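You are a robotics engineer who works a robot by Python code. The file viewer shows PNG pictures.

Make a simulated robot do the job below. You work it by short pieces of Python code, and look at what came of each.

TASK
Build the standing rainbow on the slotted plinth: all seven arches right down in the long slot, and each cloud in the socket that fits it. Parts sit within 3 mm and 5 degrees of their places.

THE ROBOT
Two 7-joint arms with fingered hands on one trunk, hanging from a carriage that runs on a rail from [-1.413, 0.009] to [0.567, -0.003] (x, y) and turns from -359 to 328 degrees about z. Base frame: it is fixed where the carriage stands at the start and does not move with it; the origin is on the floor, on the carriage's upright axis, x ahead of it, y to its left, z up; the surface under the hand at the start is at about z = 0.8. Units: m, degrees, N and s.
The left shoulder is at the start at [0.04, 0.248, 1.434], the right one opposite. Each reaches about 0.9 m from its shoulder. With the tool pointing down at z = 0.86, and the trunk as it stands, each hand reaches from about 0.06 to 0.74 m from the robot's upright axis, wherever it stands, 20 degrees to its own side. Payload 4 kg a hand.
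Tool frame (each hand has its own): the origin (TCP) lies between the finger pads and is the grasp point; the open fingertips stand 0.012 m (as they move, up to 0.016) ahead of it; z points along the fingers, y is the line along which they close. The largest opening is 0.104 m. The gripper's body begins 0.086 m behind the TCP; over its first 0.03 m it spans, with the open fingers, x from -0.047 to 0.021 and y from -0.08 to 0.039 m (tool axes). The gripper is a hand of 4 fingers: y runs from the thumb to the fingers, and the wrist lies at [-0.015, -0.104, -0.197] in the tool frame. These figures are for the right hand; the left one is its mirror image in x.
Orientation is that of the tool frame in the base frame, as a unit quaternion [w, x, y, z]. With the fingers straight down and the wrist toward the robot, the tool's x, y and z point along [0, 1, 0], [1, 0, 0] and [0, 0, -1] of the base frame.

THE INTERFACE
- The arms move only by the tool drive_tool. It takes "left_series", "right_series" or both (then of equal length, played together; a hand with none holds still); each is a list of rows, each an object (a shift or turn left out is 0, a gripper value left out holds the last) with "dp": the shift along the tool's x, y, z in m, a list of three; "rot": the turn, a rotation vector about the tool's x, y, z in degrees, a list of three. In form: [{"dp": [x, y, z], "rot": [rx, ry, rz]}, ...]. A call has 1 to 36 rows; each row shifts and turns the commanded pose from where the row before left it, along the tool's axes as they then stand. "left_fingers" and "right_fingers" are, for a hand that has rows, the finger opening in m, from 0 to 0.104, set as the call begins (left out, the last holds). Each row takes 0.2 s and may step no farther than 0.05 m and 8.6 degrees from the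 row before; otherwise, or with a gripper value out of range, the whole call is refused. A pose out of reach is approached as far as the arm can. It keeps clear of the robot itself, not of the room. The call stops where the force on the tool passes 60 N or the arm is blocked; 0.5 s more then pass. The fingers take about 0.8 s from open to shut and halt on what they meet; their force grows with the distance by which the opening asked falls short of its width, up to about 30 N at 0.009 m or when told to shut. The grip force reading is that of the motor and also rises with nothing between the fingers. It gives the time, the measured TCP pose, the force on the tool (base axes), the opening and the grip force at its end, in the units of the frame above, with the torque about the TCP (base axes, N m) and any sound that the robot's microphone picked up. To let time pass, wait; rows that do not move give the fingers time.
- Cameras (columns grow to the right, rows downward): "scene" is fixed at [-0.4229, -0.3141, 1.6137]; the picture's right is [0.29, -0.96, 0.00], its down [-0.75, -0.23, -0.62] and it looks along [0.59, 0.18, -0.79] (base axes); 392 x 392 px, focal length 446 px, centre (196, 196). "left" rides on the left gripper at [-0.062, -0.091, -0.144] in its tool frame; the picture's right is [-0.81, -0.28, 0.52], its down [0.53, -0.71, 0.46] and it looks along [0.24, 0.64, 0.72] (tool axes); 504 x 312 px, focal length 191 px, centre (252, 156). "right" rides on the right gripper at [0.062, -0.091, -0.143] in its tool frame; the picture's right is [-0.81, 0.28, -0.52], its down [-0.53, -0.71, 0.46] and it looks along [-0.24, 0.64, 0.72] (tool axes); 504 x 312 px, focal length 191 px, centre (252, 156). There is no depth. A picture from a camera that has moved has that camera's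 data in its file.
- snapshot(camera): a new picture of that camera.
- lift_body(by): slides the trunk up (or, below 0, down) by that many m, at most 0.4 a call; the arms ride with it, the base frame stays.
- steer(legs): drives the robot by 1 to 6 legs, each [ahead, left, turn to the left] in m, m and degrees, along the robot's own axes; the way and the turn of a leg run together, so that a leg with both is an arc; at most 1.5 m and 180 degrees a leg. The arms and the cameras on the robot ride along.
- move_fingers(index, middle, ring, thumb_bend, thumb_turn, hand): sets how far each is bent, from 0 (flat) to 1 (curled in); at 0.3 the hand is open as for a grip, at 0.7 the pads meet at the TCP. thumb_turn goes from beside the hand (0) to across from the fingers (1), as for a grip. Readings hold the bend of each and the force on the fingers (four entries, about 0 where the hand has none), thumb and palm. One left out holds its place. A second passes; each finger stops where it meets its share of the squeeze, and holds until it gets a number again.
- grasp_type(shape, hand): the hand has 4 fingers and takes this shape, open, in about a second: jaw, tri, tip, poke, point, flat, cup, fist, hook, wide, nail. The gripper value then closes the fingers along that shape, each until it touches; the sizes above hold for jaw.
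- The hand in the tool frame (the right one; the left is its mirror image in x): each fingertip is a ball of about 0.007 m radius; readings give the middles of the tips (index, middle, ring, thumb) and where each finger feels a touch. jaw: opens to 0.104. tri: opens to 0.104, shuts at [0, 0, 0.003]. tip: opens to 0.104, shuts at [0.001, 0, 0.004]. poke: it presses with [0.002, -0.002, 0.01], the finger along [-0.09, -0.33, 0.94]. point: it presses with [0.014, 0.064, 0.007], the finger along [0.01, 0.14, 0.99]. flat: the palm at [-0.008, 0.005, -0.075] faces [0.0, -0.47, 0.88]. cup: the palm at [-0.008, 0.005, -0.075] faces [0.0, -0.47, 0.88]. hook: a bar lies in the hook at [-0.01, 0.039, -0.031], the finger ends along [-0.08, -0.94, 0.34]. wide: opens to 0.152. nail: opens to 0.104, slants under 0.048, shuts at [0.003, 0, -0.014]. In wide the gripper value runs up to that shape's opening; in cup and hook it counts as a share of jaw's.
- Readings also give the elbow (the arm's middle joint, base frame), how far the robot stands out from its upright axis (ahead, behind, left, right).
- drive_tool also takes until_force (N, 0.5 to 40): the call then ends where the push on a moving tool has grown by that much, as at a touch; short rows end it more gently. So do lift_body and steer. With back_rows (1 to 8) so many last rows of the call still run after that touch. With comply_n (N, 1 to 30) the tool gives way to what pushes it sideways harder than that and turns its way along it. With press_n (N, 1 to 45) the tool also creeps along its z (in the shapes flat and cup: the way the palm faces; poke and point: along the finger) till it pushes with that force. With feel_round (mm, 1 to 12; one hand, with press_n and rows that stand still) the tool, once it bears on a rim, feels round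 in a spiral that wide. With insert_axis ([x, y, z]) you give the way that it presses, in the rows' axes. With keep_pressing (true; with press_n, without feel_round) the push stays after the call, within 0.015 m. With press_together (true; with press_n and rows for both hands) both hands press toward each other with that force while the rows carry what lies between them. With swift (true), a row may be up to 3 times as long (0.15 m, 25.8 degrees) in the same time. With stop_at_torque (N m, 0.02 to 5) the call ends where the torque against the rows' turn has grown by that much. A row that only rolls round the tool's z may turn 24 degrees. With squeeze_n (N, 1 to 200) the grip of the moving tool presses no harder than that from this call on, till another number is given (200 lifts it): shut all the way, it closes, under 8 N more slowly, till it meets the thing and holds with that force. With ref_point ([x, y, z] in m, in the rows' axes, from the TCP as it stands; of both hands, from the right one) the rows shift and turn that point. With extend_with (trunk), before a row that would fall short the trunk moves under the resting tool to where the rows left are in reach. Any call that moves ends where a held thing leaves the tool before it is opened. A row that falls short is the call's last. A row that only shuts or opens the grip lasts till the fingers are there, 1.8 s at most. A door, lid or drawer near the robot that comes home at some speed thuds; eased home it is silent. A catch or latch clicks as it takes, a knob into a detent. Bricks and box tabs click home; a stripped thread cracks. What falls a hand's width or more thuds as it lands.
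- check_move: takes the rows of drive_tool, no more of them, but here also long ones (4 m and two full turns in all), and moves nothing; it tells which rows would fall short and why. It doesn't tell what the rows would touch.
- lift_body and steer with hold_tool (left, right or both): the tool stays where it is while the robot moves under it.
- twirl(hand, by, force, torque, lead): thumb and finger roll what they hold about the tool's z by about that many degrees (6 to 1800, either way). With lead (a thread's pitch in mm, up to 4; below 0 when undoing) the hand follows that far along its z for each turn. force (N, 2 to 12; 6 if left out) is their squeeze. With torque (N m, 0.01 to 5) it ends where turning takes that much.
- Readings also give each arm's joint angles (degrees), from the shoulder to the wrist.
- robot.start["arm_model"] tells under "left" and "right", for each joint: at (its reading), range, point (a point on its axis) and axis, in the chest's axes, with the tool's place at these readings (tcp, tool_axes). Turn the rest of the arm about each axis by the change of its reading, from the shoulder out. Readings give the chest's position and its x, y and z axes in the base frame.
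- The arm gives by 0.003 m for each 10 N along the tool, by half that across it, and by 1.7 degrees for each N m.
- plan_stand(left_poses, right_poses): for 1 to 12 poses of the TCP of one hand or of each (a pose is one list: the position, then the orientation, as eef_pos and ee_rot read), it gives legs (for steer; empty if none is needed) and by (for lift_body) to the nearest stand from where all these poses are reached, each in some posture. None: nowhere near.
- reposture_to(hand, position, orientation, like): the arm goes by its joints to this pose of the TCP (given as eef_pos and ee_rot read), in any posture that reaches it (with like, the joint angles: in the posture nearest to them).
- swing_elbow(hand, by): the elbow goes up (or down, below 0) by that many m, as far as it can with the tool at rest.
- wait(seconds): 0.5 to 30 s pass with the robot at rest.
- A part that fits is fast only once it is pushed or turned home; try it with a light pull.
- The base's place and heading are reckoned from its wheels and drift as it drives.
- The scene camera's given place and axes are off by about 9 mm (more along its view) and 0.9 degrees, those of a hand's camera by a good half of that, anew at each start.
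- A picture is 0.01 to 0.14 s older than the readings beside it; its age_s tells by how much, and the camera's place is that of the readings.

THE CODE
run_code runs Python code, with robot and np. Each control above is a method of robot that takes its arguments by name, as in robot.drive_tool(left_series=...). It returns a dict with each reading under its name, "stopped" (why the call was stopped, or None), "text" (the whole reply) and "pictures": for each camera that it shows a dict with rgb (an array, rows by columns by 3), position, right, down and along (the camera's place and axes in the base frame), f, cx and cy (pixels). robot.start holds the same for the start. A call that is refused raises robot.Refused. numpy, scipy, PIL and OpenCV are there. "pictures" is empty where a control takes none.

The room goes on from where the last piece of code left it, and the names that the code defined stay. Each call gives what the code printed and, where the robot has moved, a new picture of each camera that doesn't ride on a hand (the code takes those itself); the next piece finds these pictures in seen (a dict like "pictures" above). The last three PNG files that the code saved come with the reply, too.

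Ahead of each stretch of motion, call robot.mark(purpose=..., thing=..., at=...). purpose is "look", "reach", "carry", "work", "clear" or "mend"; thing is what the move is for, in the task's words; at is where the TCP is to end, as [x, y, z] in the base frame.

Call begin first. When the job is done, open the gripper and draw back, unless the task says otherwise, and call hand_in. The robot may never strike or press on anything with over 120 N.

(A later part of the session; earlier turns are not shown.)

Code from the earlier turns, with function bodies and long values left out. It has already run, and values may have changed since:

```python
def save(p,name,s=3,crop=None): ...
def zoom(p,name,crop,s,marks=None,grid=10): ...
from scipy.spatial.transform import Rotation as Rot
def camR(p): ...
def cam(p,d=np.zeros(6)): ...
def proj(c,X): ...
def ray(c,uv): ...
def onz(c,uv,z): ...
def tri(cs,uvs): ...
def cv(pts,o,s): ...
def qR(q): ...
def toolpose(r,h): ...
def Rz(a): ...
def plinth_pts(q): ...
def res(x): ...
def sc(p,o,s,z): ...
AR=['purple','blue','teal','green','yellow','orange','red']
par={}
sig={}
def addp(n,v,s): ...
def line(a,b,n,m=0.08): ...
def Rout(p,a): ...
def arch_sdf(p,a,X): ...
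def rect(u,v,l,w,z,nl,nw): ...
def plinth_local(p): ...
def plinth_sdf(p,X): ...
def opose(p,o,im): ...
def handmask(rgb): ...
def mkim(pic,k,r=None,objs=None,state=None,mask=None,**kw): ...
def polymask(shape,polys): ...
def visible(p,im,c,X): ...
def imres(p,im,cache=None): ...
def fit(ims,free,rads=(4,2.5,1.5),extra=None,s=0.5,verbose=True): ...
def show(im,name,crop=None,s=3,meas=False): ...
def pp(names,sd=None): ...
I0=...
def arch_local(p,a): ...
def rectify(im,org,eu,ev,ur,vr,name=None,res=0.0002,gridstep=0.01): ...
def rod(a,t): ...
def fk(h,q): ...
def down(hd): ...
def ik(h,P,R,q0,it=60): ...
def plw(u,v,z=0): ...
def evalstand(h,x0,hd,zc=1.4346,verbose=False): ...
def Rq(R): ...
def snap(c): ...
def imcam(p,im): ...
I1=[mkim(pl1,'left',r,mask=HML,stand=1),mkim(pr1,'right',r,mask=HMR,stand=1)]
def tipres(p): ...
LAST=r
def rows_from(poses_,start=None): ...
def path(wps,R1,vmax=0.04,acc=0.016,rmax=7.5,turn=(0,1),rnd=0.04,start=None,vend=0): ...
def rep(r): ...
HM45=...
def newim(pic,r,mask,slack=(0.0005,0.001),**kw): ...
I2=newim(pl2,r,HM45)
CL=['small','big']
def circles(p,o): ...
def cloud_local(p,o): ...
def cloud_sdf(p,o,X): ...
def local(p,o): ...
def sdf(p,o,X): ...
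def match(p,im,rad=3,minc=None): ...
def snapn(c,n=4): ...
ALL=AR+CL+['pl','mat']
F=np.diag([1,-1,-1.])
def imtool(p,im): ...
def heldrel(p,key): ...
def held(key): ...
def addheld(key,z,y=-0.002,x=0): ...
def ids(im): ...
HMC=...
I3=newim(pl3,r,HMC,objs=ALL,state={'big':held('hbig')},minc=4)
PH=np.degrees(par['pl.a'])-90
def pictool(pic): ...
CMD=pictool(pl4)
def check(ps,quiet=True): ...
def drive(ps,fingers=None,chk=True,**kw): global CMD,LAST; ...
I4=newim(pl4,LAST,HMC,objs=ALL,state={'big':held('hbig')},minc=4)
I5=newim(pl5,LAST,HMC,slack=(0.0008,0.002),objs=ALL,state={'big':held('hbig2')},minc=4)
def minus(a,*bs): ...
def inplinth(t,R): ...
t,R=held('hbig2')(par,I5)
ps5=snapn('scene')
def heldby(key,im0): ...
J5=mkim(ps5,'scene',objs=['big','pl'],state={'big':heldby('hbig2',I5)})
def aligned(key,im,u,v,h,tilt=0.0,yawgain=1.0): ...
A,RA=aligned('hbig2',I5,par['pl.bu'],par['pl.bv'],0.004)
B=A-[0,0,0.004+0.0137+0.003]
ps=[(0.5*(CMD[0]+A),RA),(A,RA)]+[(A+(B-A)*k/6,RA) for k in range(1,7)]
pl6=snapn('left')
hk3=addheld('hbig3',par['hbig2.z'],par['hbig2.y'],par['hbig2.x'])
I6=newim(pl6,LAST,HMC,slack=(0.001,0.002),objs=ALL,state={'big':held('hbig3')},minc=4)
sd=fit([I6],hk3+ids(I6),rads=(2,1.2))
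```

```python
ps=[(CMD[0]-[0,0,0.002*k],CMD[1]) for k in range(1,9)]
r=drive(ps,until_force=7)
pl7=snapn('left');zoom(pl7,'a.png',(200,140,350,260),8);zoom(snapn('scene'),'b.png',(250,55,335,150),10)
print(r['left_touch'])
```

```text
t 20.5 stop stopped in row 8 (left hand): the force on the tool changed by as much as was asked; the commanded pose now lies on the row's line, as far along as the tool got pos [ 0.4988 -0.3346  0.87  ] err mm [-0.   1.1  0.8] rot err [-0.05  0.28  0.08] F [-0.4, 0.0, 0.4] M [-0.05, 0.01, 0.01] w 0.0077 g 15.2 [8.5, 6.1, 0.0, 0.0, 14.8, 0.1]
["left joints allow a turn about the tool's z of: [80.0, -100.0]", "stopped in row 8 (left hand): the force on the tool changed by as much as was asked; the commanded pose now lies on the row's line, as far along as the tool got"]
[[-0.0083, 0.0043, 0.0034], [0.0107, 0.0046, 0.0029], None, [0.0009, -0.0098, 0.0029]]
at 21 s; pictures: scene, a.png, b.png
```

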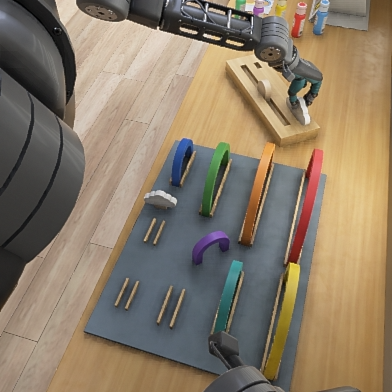

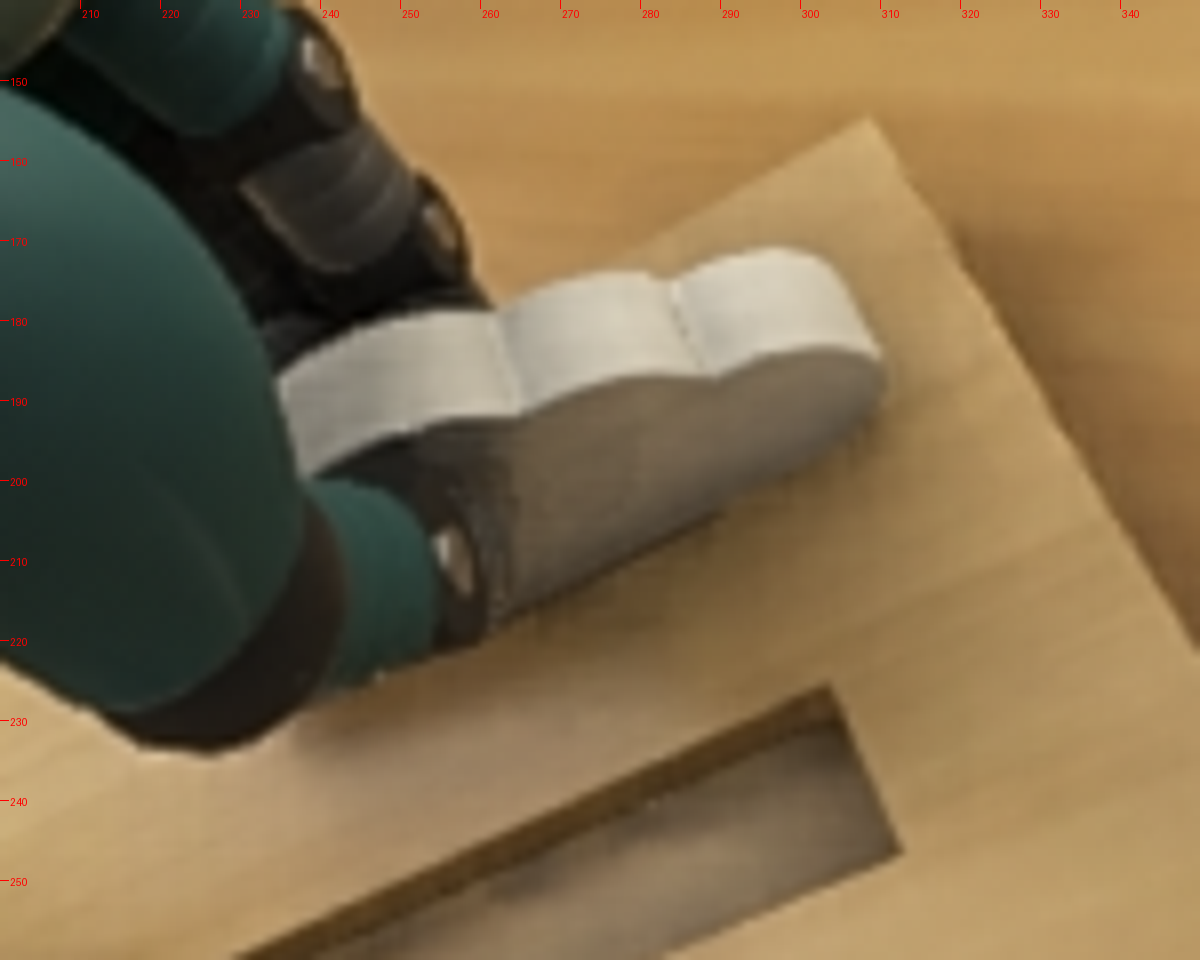

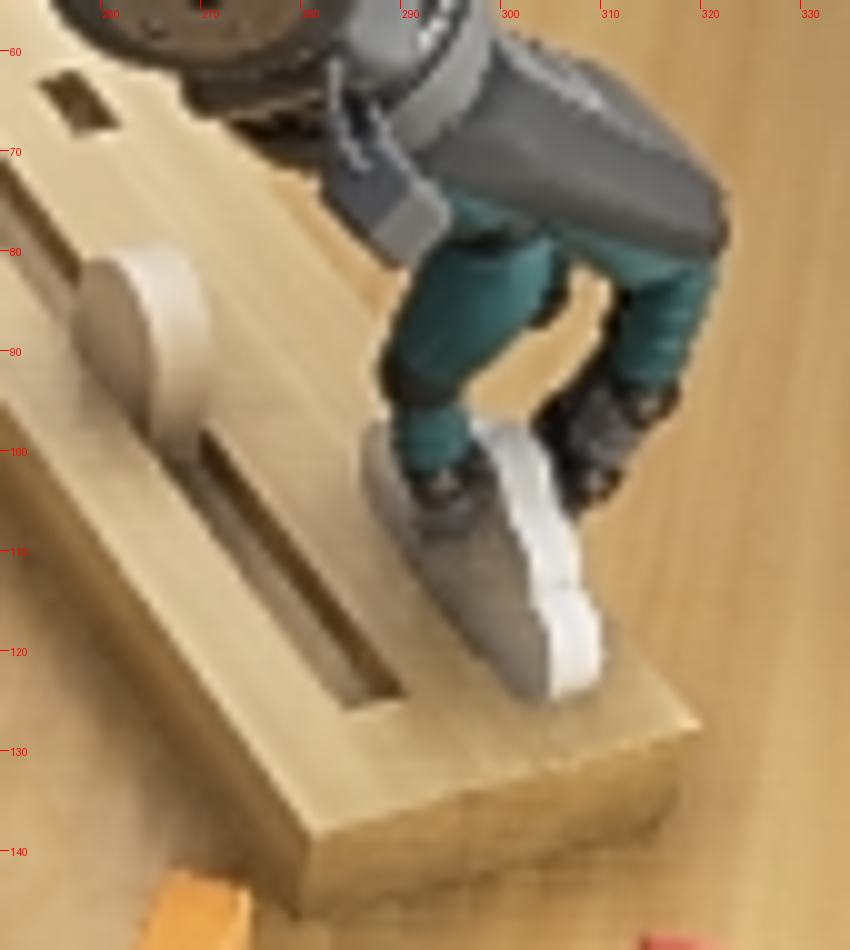

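```python
def placed(key):
    def f(p,im):
        Q=Rz(p['pl.a']);o=np.array([p['pl.x'],p['pl.y'],p['pl.z']])
        return o+Q@np.array([p[key+'.u'],p[key+'.v'],p[key+'.h']]),Q@Rot.from_rotvec([p[key+'.rx'],p[key+'.ry'],p[key+'.rz']]).as_matrix()
    return f
def addplaced(key,u,v,h):
    for n,val,s_ in [('u',u,.001),('v',v,.001),('h',h,.002),('rx',0,.02),('ry',0,.01),('rz',0,.01)]: addp(key+'.'+n,val,s_)
    return [key+'.'+n for n in 'u v h rx ry rz'.split()]
_m1=match
def match(p,im,rad=3,minc=None):
    _m1(p,im,rad,minc)
    for o in list(im['M']):   # edges below the plinth's top are hidden
        if o in AR+CL and im['state'].get(o,'home')!='home':
            t,R=opose(p,o,im);i,tg,n=im['M'][o];k=(local(p,o)[0][i]@R.T+t)[:,2]>p['pl.z']+0.001
            if k.any(): im['M'][o]=(i[k],tg[k],n[k])
            else: del im['M'][o]
STATE={'big':placed('pbig')};pk=addplaced('pbig',par['pl.bu'],-par['pl.bv'],-par['cl.th'])
I7=newim(pl7,LAST,HMC,slack=(0.001,0.002),objs=ALL,state=STATE,minc=4)
sd=fit([I7],pk+ids(I7),rads=(2,1.2));pp(pk,sd)
print(imtool(par,I7)[0],CMD[0]);CMD=list(imtool(par,I7))
robot.mark(purpose='clear',thing='large cloud',at=(CMD[0]+[0,0,0.06]).tolist())
r=drive([tuple(CMD)],fingers=0.04)
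G=np.array([par['small.x'],par['small.y'],0.845])
robot.mark(purpose='reach',thing='small cloud',at=G.tolist())
ps=path([(CMD[0][0],CMD[0][1],0.985),(G[0],G[1],0.985),G],down(np.degrees(par['small.a'])+90),turn=(0.12,0.8),rnd=0.075,acc=0.012)
print(len(ps))
r=drive(ps)
pl8=snapn('left');save(pl8,'a.png');print(pictool(pl8)[0]-CMD[0])
```

```text
fit [(150, 0.26)]
pbig.u=-0.1083(0.4)  pbig.v=-0.0404(0.6)  pbig.h=-0.0125(1.3)  pbig.rx=0.0131(6.6)  pbig.ry=0.0006(8.7)  pbig.rz=-0.0055(6.3)
[ 0.4989 -0.3358  0.869 ] [ 0.4988 -0.3357  0.8692]
t 21.9 stop None pos [ 0.498  -0.3344  0.8677] err mm [-0.9  1.4 -1.3] rot err [0.23 0.15 0.09] F [0.5, -1.2, 0.0] M [0.03, 0.01, 0.01] w 0.0405 g 0.1 [0.0, 0.0, 0.0, 0.0, 0.0, 0.0]
["left joints allow a turn about the tool's z of: [80.0, -100.0]"]
20
t 26.2 stop None pos [ 0.1371 -0.0838  0.8453] err mm [-2.4  0.8  0.3] rot err [ 0.24  0.25 -0.01] F [0.6, 0.2, 0.0] M [0.0, 0.0, 0.01] w 0.0402 g 0.1 [0.0, 0.1, 0.0, 0.1, 0.0, 0.1]
["left joints allow a turn about the tool's z of: [170.0, -50.0]"]
[-0.0021  0.0007 -0.0008]
at 26 s; pictures: scene, a.png
```

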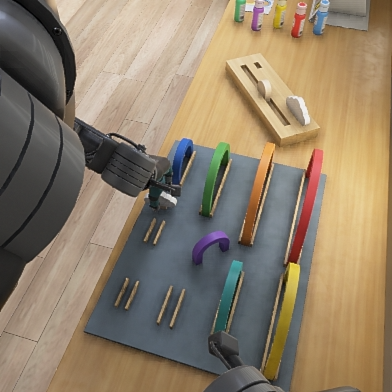

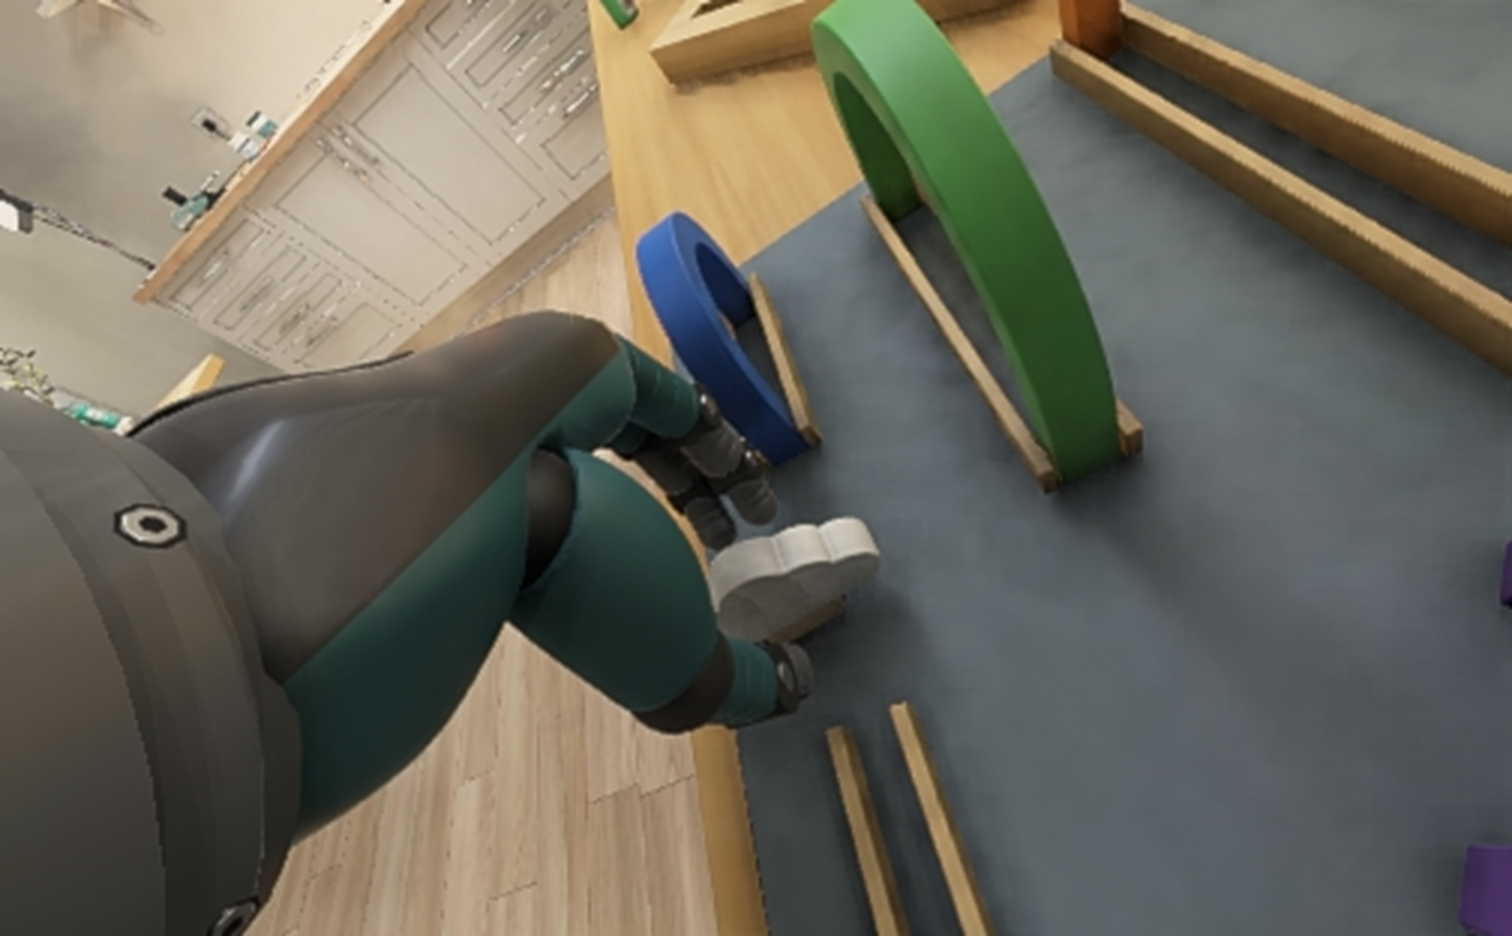

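```python
I8=newim(pl8,LAST,HM45,slack=(0.001,0.002),objs=ALL,state=STATE,minc=4)
sd=fit([I8],ids(I8),rads=(3,1.5))
t,R=imtool(par,I8);print(t-CMD[0],np.degrees(Rot.from_matrix(R@CMD[1].T).as_rotvec()))
o,Q=opose(par,'small',I8);print('cloud in tool',R.T@(o-t),np.degrees(Rot.from_matrix(R.T@Q@Rz(np.pi)@F).as_rotvec()))
show(I8,'a.png',(190,0,400,260),4)
```

```text
fit [(259, 0.51)]
[-0.0016  0.0002  0.0002] [ 0.3446  0.3794 -0.005 ]
cloud in tool [-0.0005  0.0019  0.0387] [-0.3581 -0.3666 -0.005 ]
at 26 s; pictures: a.png
```

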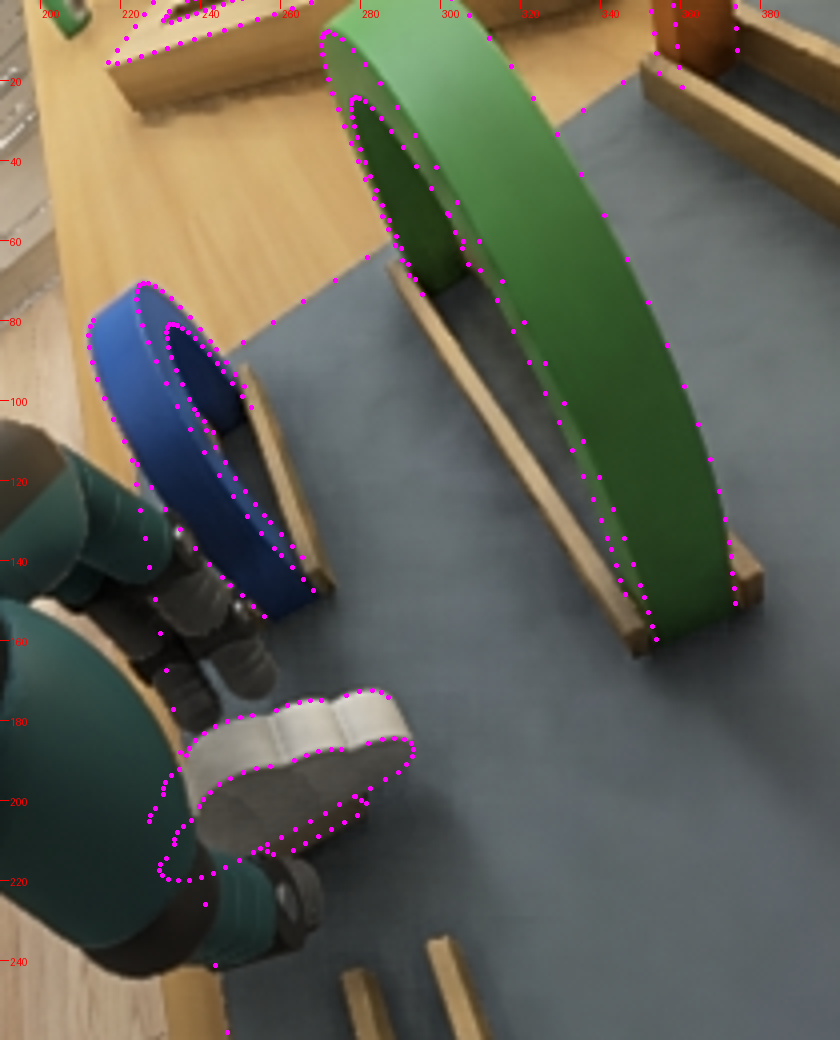

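```python
CMD=list(imtool(par,I8))
RG=down(np.degrees(par['small.a'])+90);G=np.array([par['small.x'],par['small.y'],0.845])+RG[:,1]*0.001
r=drive([(G,RG),(G,RG),(G,RG)],fingers=0.0,squeeze_n=15)
if r['left_grasp_force']<10: r=drive([(G,RG)])
print(r['left_touch'])
assert r['left_grasp_force']>10 and r['left_gripper_width']>0.005
hk=addheld('hsmall',G[2]-par['zm'],y=-0.0012)
H=plw(par['pl.au'],par['pl.av'],0.008+G[2]-par['zm'])+down(PH)[:,1]*0.0012
robot.mark(purpose='carry',thing='small cloud',at=(H-[0,0,0.022]).tolist())
ps=path([G+[0,0,0.135],(H[0],H[1],0.965),H],down(PH),turn=(0.15,0.85),rnd=[0.085,0.085],acc=0.012)
print(len(ps),[np.round(p[0],3).tolist() for p in ps[:9]])
r=drive(ps)
print(r['left_touch'],r['left_joint angles'])
pl9=snapn('left');save(pl9,'a.png');ps9=snapn('scene')
```

```text
t 27.3 stop None pos [ 0.1405 -0.0834  0.845 ] err mm [0.  1.1 0. ] rot err [-0.15 -0.33 -0.01] F [1.0, 0.3, -0.6] M [-0.01, 0.0, 0.0] w 0.0166 g 0.0 [0.0, 0.0, 0.0, 0.1, 0.0, 0.0]
["left joints allow a turn about the tool's z of: [170.0, -50.0]"]
t 28.0 stop None pos [ 0.1404 -0.0833  0.8449] err mm [-0.1  1.2 -0.1] rot err [-0.15 -0.33 -0.01] F [-0.3, -0.6, 0.4] M [-0.01, 0.03, -0.01] w 0.0093 g 14.7 [5.5, 5.6, 0.0, 0.1, 11.1, 0.1]
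["left joints allow a turn about the tool's z of: [170.0, -50.0]"]
[[-0.0091, 0.0082, 0.0045], [0.0092, 0.0056, 0.0041], None, [-0.0001, -0.0062, 0.0027]]
21 [[0.14, -0.084, 0.852], [0.14, -0.084, 0.871], [0.141, -0.085, 0.902], [0.149, -0.086, 0.94], [0.175, -0.092, 0.968], [0.212, -0.1, 0.978], [0.251, -0.108, 0.977], [0.29, -0.116, 0.976], [0.329, -0.124, 0.975]]
t 32.7 stop None pos [ 0.6789 -0.1945  0.8817] err mm [-0.6  3.6  2. ] rot err [-0.29 -0.22  0.2 ] F [-0.6, -0.8, -0.3] M [-0.01, 0.02, 0.01] w 0.0089 g 14.9 [6.8, 7.5, 0.1, 0.0, 14.4, 0.0]
["left joints allow a turn about the tool's z of: [0.0, 0.0]"]
[[-0.0081, 0.0073, 0.0042], [0.0083, 0.0065, 0.0033], None, [0.0008, -0.0064, 0.0033]] [18.7, 47.8, -23.8, 52.3, 64.6, -30.6, -12.2]
at 33 s; pictures: scene, a.png
```

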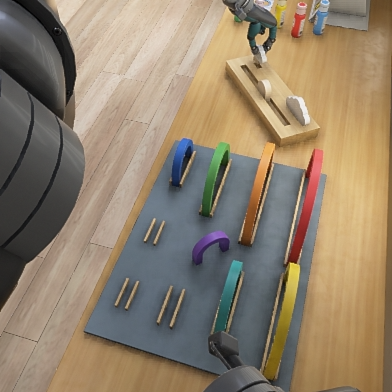

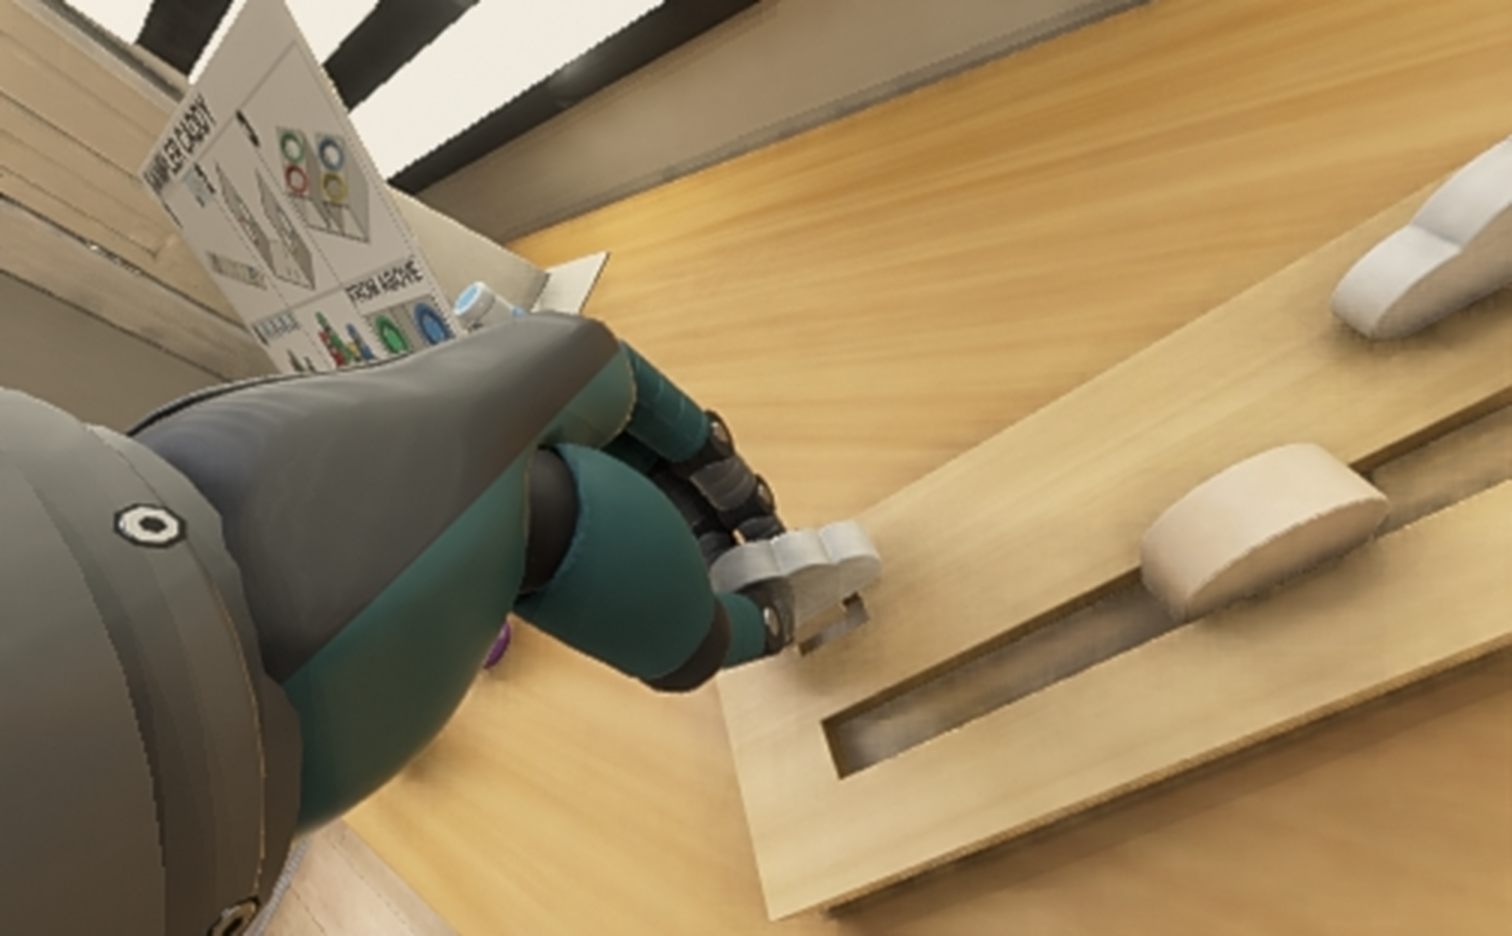

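```python
for n in ['y']: par['hsmall.y']=0.0004; sig['hsmall.y']=(0.0004,0.001)
sig['hsmall.z']=(0.0387,0.001);sig['hsmall.x']=(-0.001,0.001)
I9=newim(pl9,LAST,HMC,slack=(0.001,0.002),objs=ALL,state=dict(STATE,small=held('hsmall')),minc=4)
sd=fit([I9],hk+ids(I9),rads=(3,2))
IMS=I0+I1+[I2,I3,I4,I5,I7,I8,I9]
sd=fit(IMS,minus(par,ids(I6),hk3),rads=(1.5,1.2),extra=tipres)
pp([n for n in par if n.split('.')[0] in ('pl','c','cl','small','hsmall','pbig',I9['id'],'zm','T','w','R0','pitch','h0')],sd)
print(inplinth(*held('hsmall')(par,I9)),'socket',par['pl.au'],-par['pl.av'])
print('tool est - cmd',imtool(par,I9)[0]-CMD[0],np.degrees(Rot.from_matrix(imtool(par,I9)[1]@CMD[1].T).as_rotvec()))
J9=mkim(ps9,'scene',objs=['big','small','pl'],state=dict(STATE,small=heldby('hsmall',I9)))
show(I9,'a.png',(225,160,325,270),10);show(J9,'b.png',(220,35,325,145),10);show(I9,'c.png',(225,30,504,312),4)
```

```text
fit [(171, 0.45)]
fit [(1170, 0.36), (406, 0.3), (432, 0.31), (428, 0.39), (196, 0.43), (330, 0.31), (318, 0.38), (586, 0.34), (178, 0.26), (144, 0.23), (250, 0.4), (164, 0.24)]
zm=0.8067(0.7)  T=0.0176(0.0)  w=0.0141(0.1)  R0=0.0383(0.1)  pitch=0.0158(0.0)  h0=0.0294(0.2)  pl.x=0.5590(0.7)  pl.y=-0.2365(0.6)  pl.a=0.6451(1.2)  pl.z=0.8337(0.7)  pl.L=0.3409(0.5)  pl.v0=-0.0370(0.1)  pl.v1=0.0733(0.2)  pl.sl=0.2680(0.5)  pl.sw=0.0190(0.1)  pl.au=0.1182(0.3)  pl.av=0.0401(0.2)  pl.al=0.0282(0.5)  pl.aw=0.0144(0.3)  pl.bu=-0.1083(0.3)  pl.bv=0.0398(0.2)  pl.bl=0.0440(0.5)  pl.bw=0.0145(0.4)  pl.H=0.0292(20.0)  pl.hr=0.0231(0.5)  pl.hz=0.0154(0.6)  pl.ht=0.0175(0.1)  c.scene0=0.0024(0.9)  c.scene1=-0.0017(0.8)  c.scene2=0.0086(0.8)  c.scene3=-0.0030(0.8)  c.scene4=0.0170(0.9)  c.scene5=0.0072(0.9)  c.left0=-0.0007(0.4)  c.left1=-0.0021(0.4)  c.left2=0.0019(0.7)  c.left3=-0.0057(0.8)  c.left4=0.0005(0.8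)  c.left5=-0.0122(0.8)  c.right0=0.0018(0.5)  c.right1=-0.0007(0.5)  c.right2=0.0032(0.8)  c.right3=0.0043(1.3)  c.right4=0.0027(1.2)  c.right5=-0.0011(1.2)  cl.r1=0.2975(4.5)  cl.u2=0.3712(14.3)  cl.z2=0.5059(20.5)  cl.r2=0.3332(22.5)  cl.z3=0.6653(17.7)  cl.r3=0.3785(14.9)  cl.T=0.0136(0.1)  cl.tt=0.0109(0.4)  cl.th=0.0138(0.3)  small.W=0.0352(0.1)  small.tl=0.0289(0.3)  small.x=0.1390(0.4)  small.y=-0.0846(0.4)  small.a=-1.5100(4.2)  pbig.u=-0.1082(0.4)  pbig.v=-0.0401(0.4)  pbig.h=-0.0137(0.8)  pbig.rx=0.0148(8.0)  pbig.ry=0.0023(8.1)  pbig.rz=0.0034(4.3)  hsmall.x=-0.0000(0.4)  hsmall.y=0.0003(0.6)  hsmall.z=0.0389(0.8)  hsmall.rx=0.0420(7.3)  hsmall.ry=-0.0366(16.6)  hsmall.rz=-0.0192(11.7)  i17.0=-0.0011(0.6)  i17.1=0.0000(0.6)  i17.2=0.0001(0.5)  i17.3=0.0002(1.4)  i17.4=-0.0008(1.6)  i17.5=-0.0005(1.2)
(array([ 0.1201, -0.0383,  0.0105]), array([1.9268, 2.1566, 1.2332])) socket 0.11823123946254203 -0.04010501188367599
tool est - cmd [0.0003 0.0033 0.0033] [-0.4146 -0.2432  0.2149]
at 33 s; pictures: a.png, b.png, c.png
```

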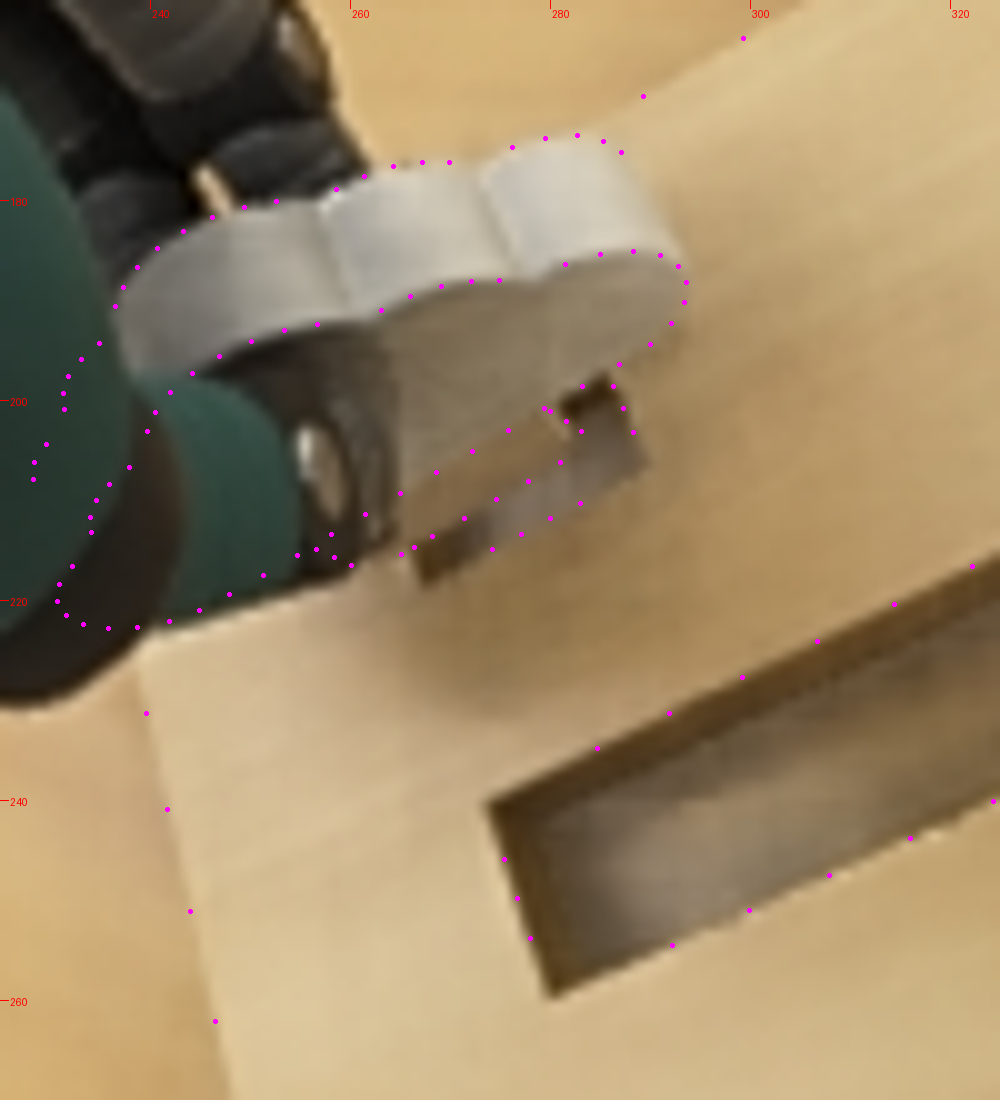

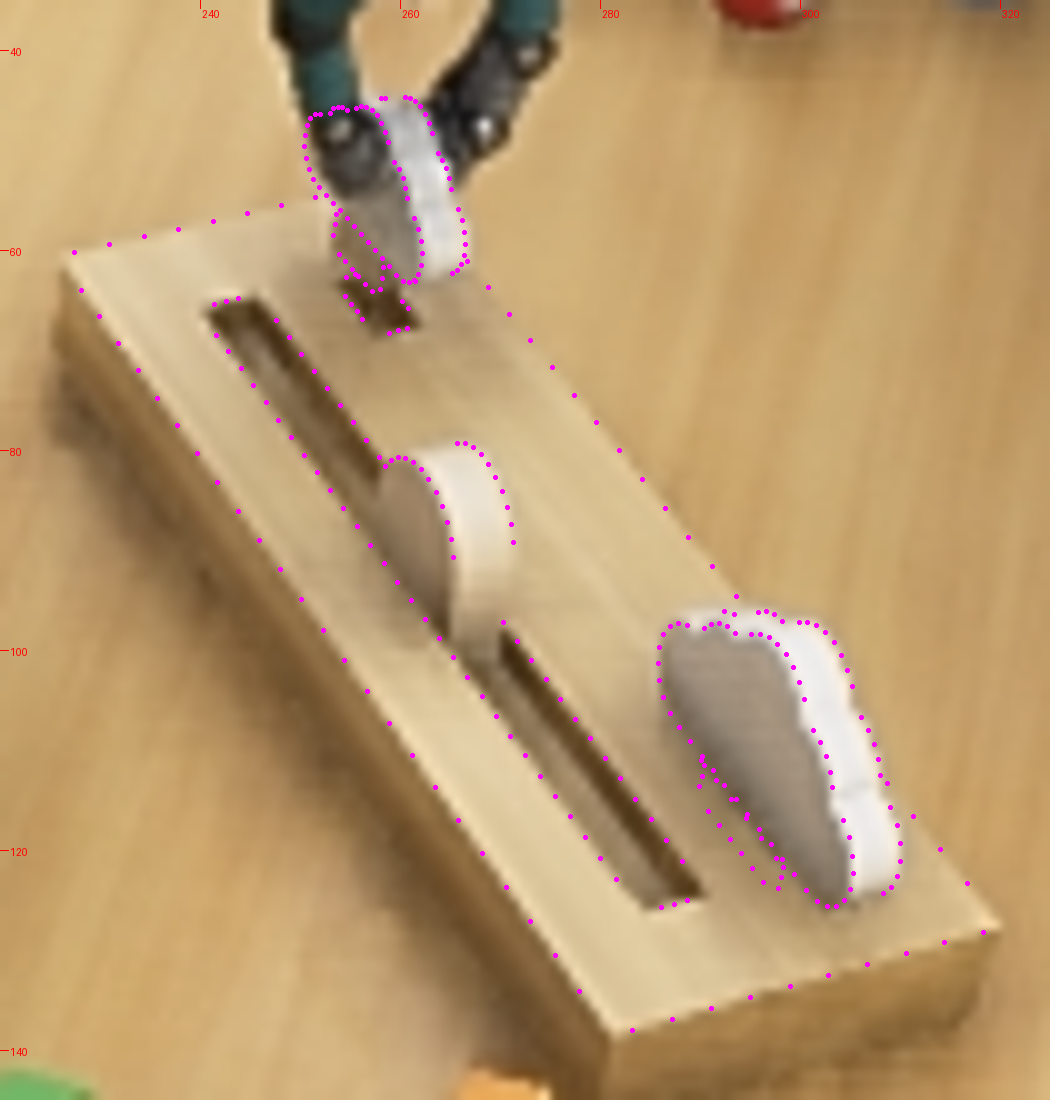

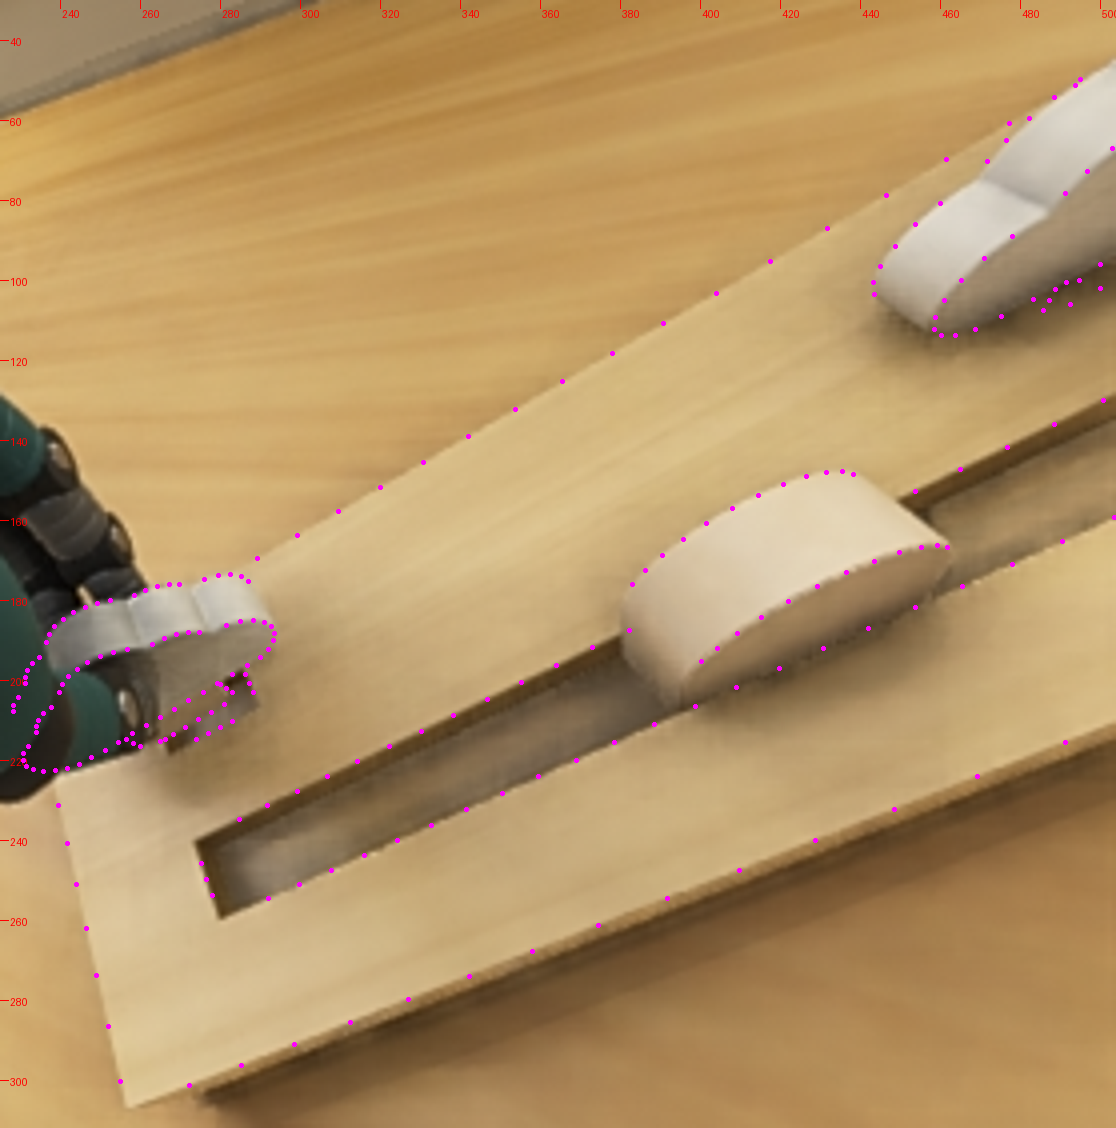

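```python
par['small.tl']=0.027;sig['hsmall.ry']=(0,0.012)
J9['mask']=polymask((392,392),[[(246,0),(290,0),(280,45),(268,55),(264,46),(259,45),(260,54),(251,54)]])
sd=fit([I9,J9],hk+ids(I9)+['small.tl'],rads=(1.5,1.2));pp(hk+['small.tl'],sd)
print(inplinth(*held('hsmall')(par,I9)),'socket',par['pl.au'],-par['pl.av'])
show(I9,'a.png',(250,170,300,225),20);zoom(pl9,'b.png',(250,170,300,225),20)
```

```text
fit [(166, 0.27), (257, 0.3)]
hsmall.x=-0.0002(0.3)  hsmall.y=-0.0000(0.4)  hsmall.z=0.0382(0.6)  hsmall.rx=0.0405(6.3)  hsmall.ry=-0.0087(10.3)  hsmall.rz=-0.0292(8.8)  small.tl=0.0269(0.9)
(array([ 0.121 , -0.0381,  0.0112]), array([1.8456, 0.5678, 1.807 ])) socket 0.11823123946254203 -0.04010501188367599
at 33 s; pictures: a.png, b.png
```

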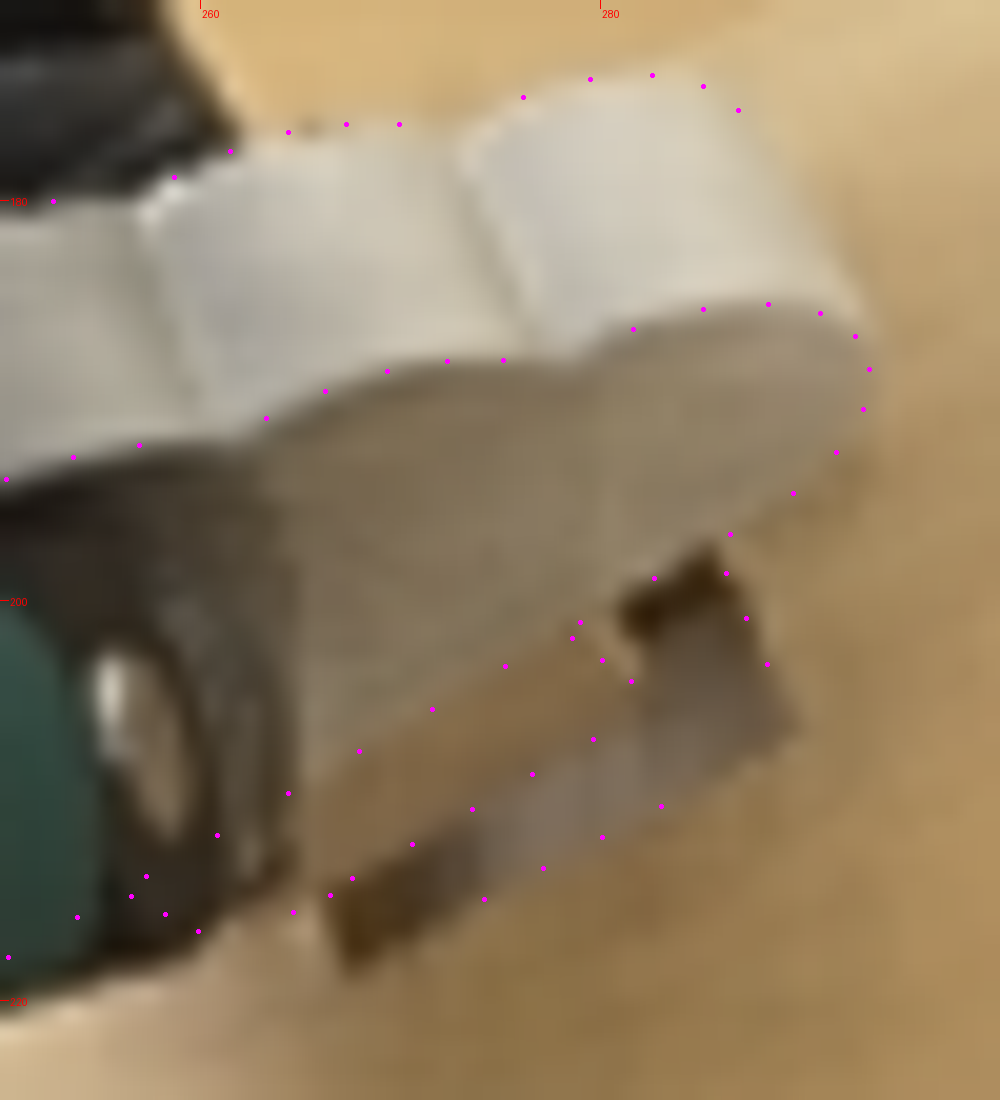

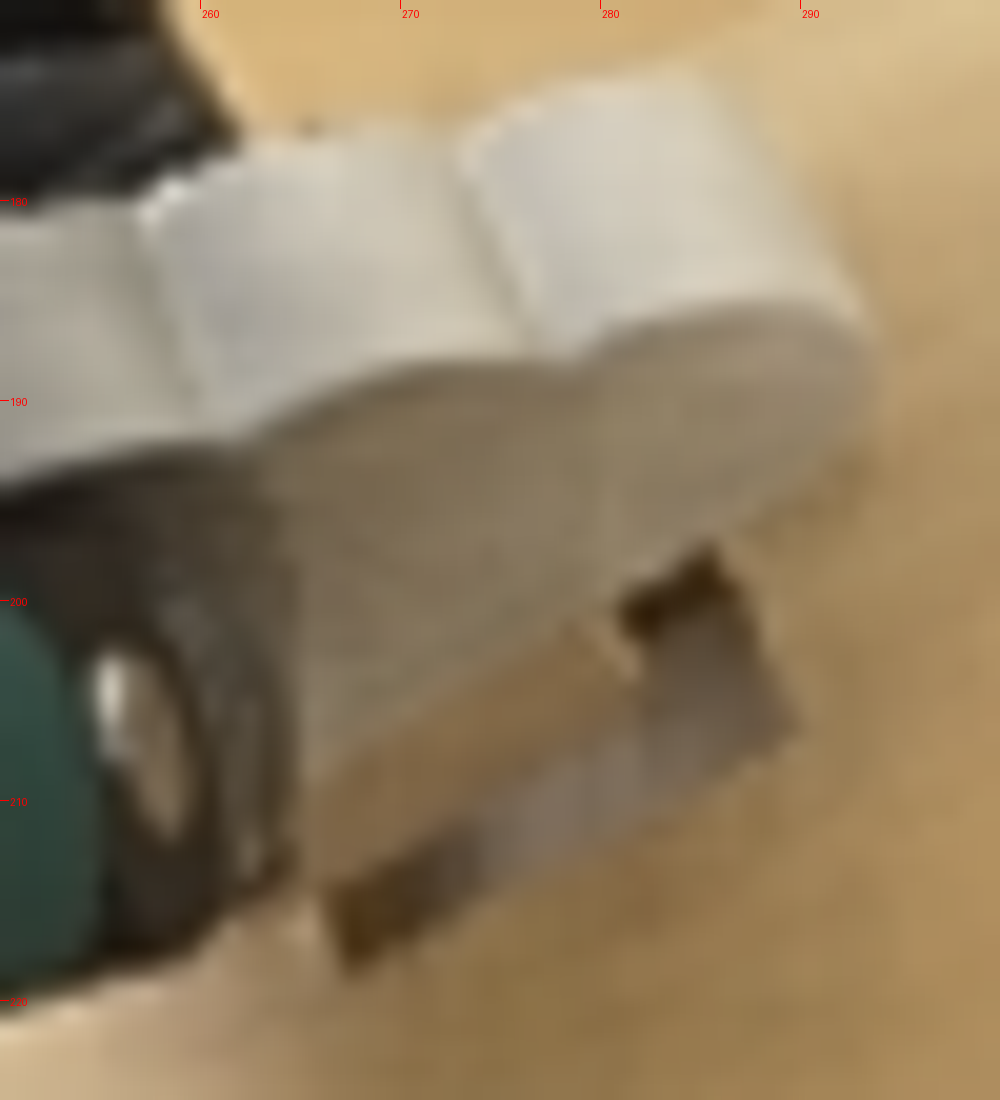

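```python
def insert(key,im,u,v,depth,tilt=0.7,force=8,h=0.005,step=0.0025,du=0,dv=0,over=0.004):
    A,RA=aligned(key,im,u+du,v+dv,h,tilt=tilt)
    ps=path([A],RA,acc=0.006,vmax=0.006,vend=0.002)
    n=int(np.ceil((h+depth+over)/step));ps+=[(A-[0,0,step*k],RA) for k in range(1,n+1)]
    t,R=imtool(par,im);zexp=A[2]-h-depth+(t[2]-im['cmd'][0][2])
    r=drive(ps,until_force=force);print('rows',len(ps),'seat expected at z %.4f, rim at %.4f'%(zexp,zexp+depth),'now',CMD[0])
    return r,zexp
r,ze=insert('hsmall',I9,par['pl.au'],par['pl.av'],0.0138,du=0.0002)
pl10=snapn('left');zoom(pl10,'a.png',(200,140,350,260),8);zoom(snapn('scene'),'b.png',(220,35,325,145),9)
```

```text
t 34.8 stop stopped in row 8 (left hand): the force on the tool changed by as much as was asked; the commanded pose now lies on the row's line, as far along as the tool got pos [ 0.6794 -0.2005  0.8699] err mm [1.7 0.7 1.7] rot err [-0.15 -0.   -0.05] F [-0.1, 0.4, 0.3] M [0.01, 0.0, -0.04] w 0.009 g 15.0 [6.8, 7.6, 0.1, 0.0, 14.5, 0.0]
["left joints allow a turn about the tool's z of: [0.0, 0.0]", "stopped in row 8 (left hand): the force on the tool changed by as much as was asked; the commanded pose now lies on the row's line, as far along as the tool got"]
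rows 12 seat expected at z 0.8581, rim at 0.8719 now [ 0.6777 -0.2012  0.8682]
at 35 s; pictures: scene, a.png, b.png
```

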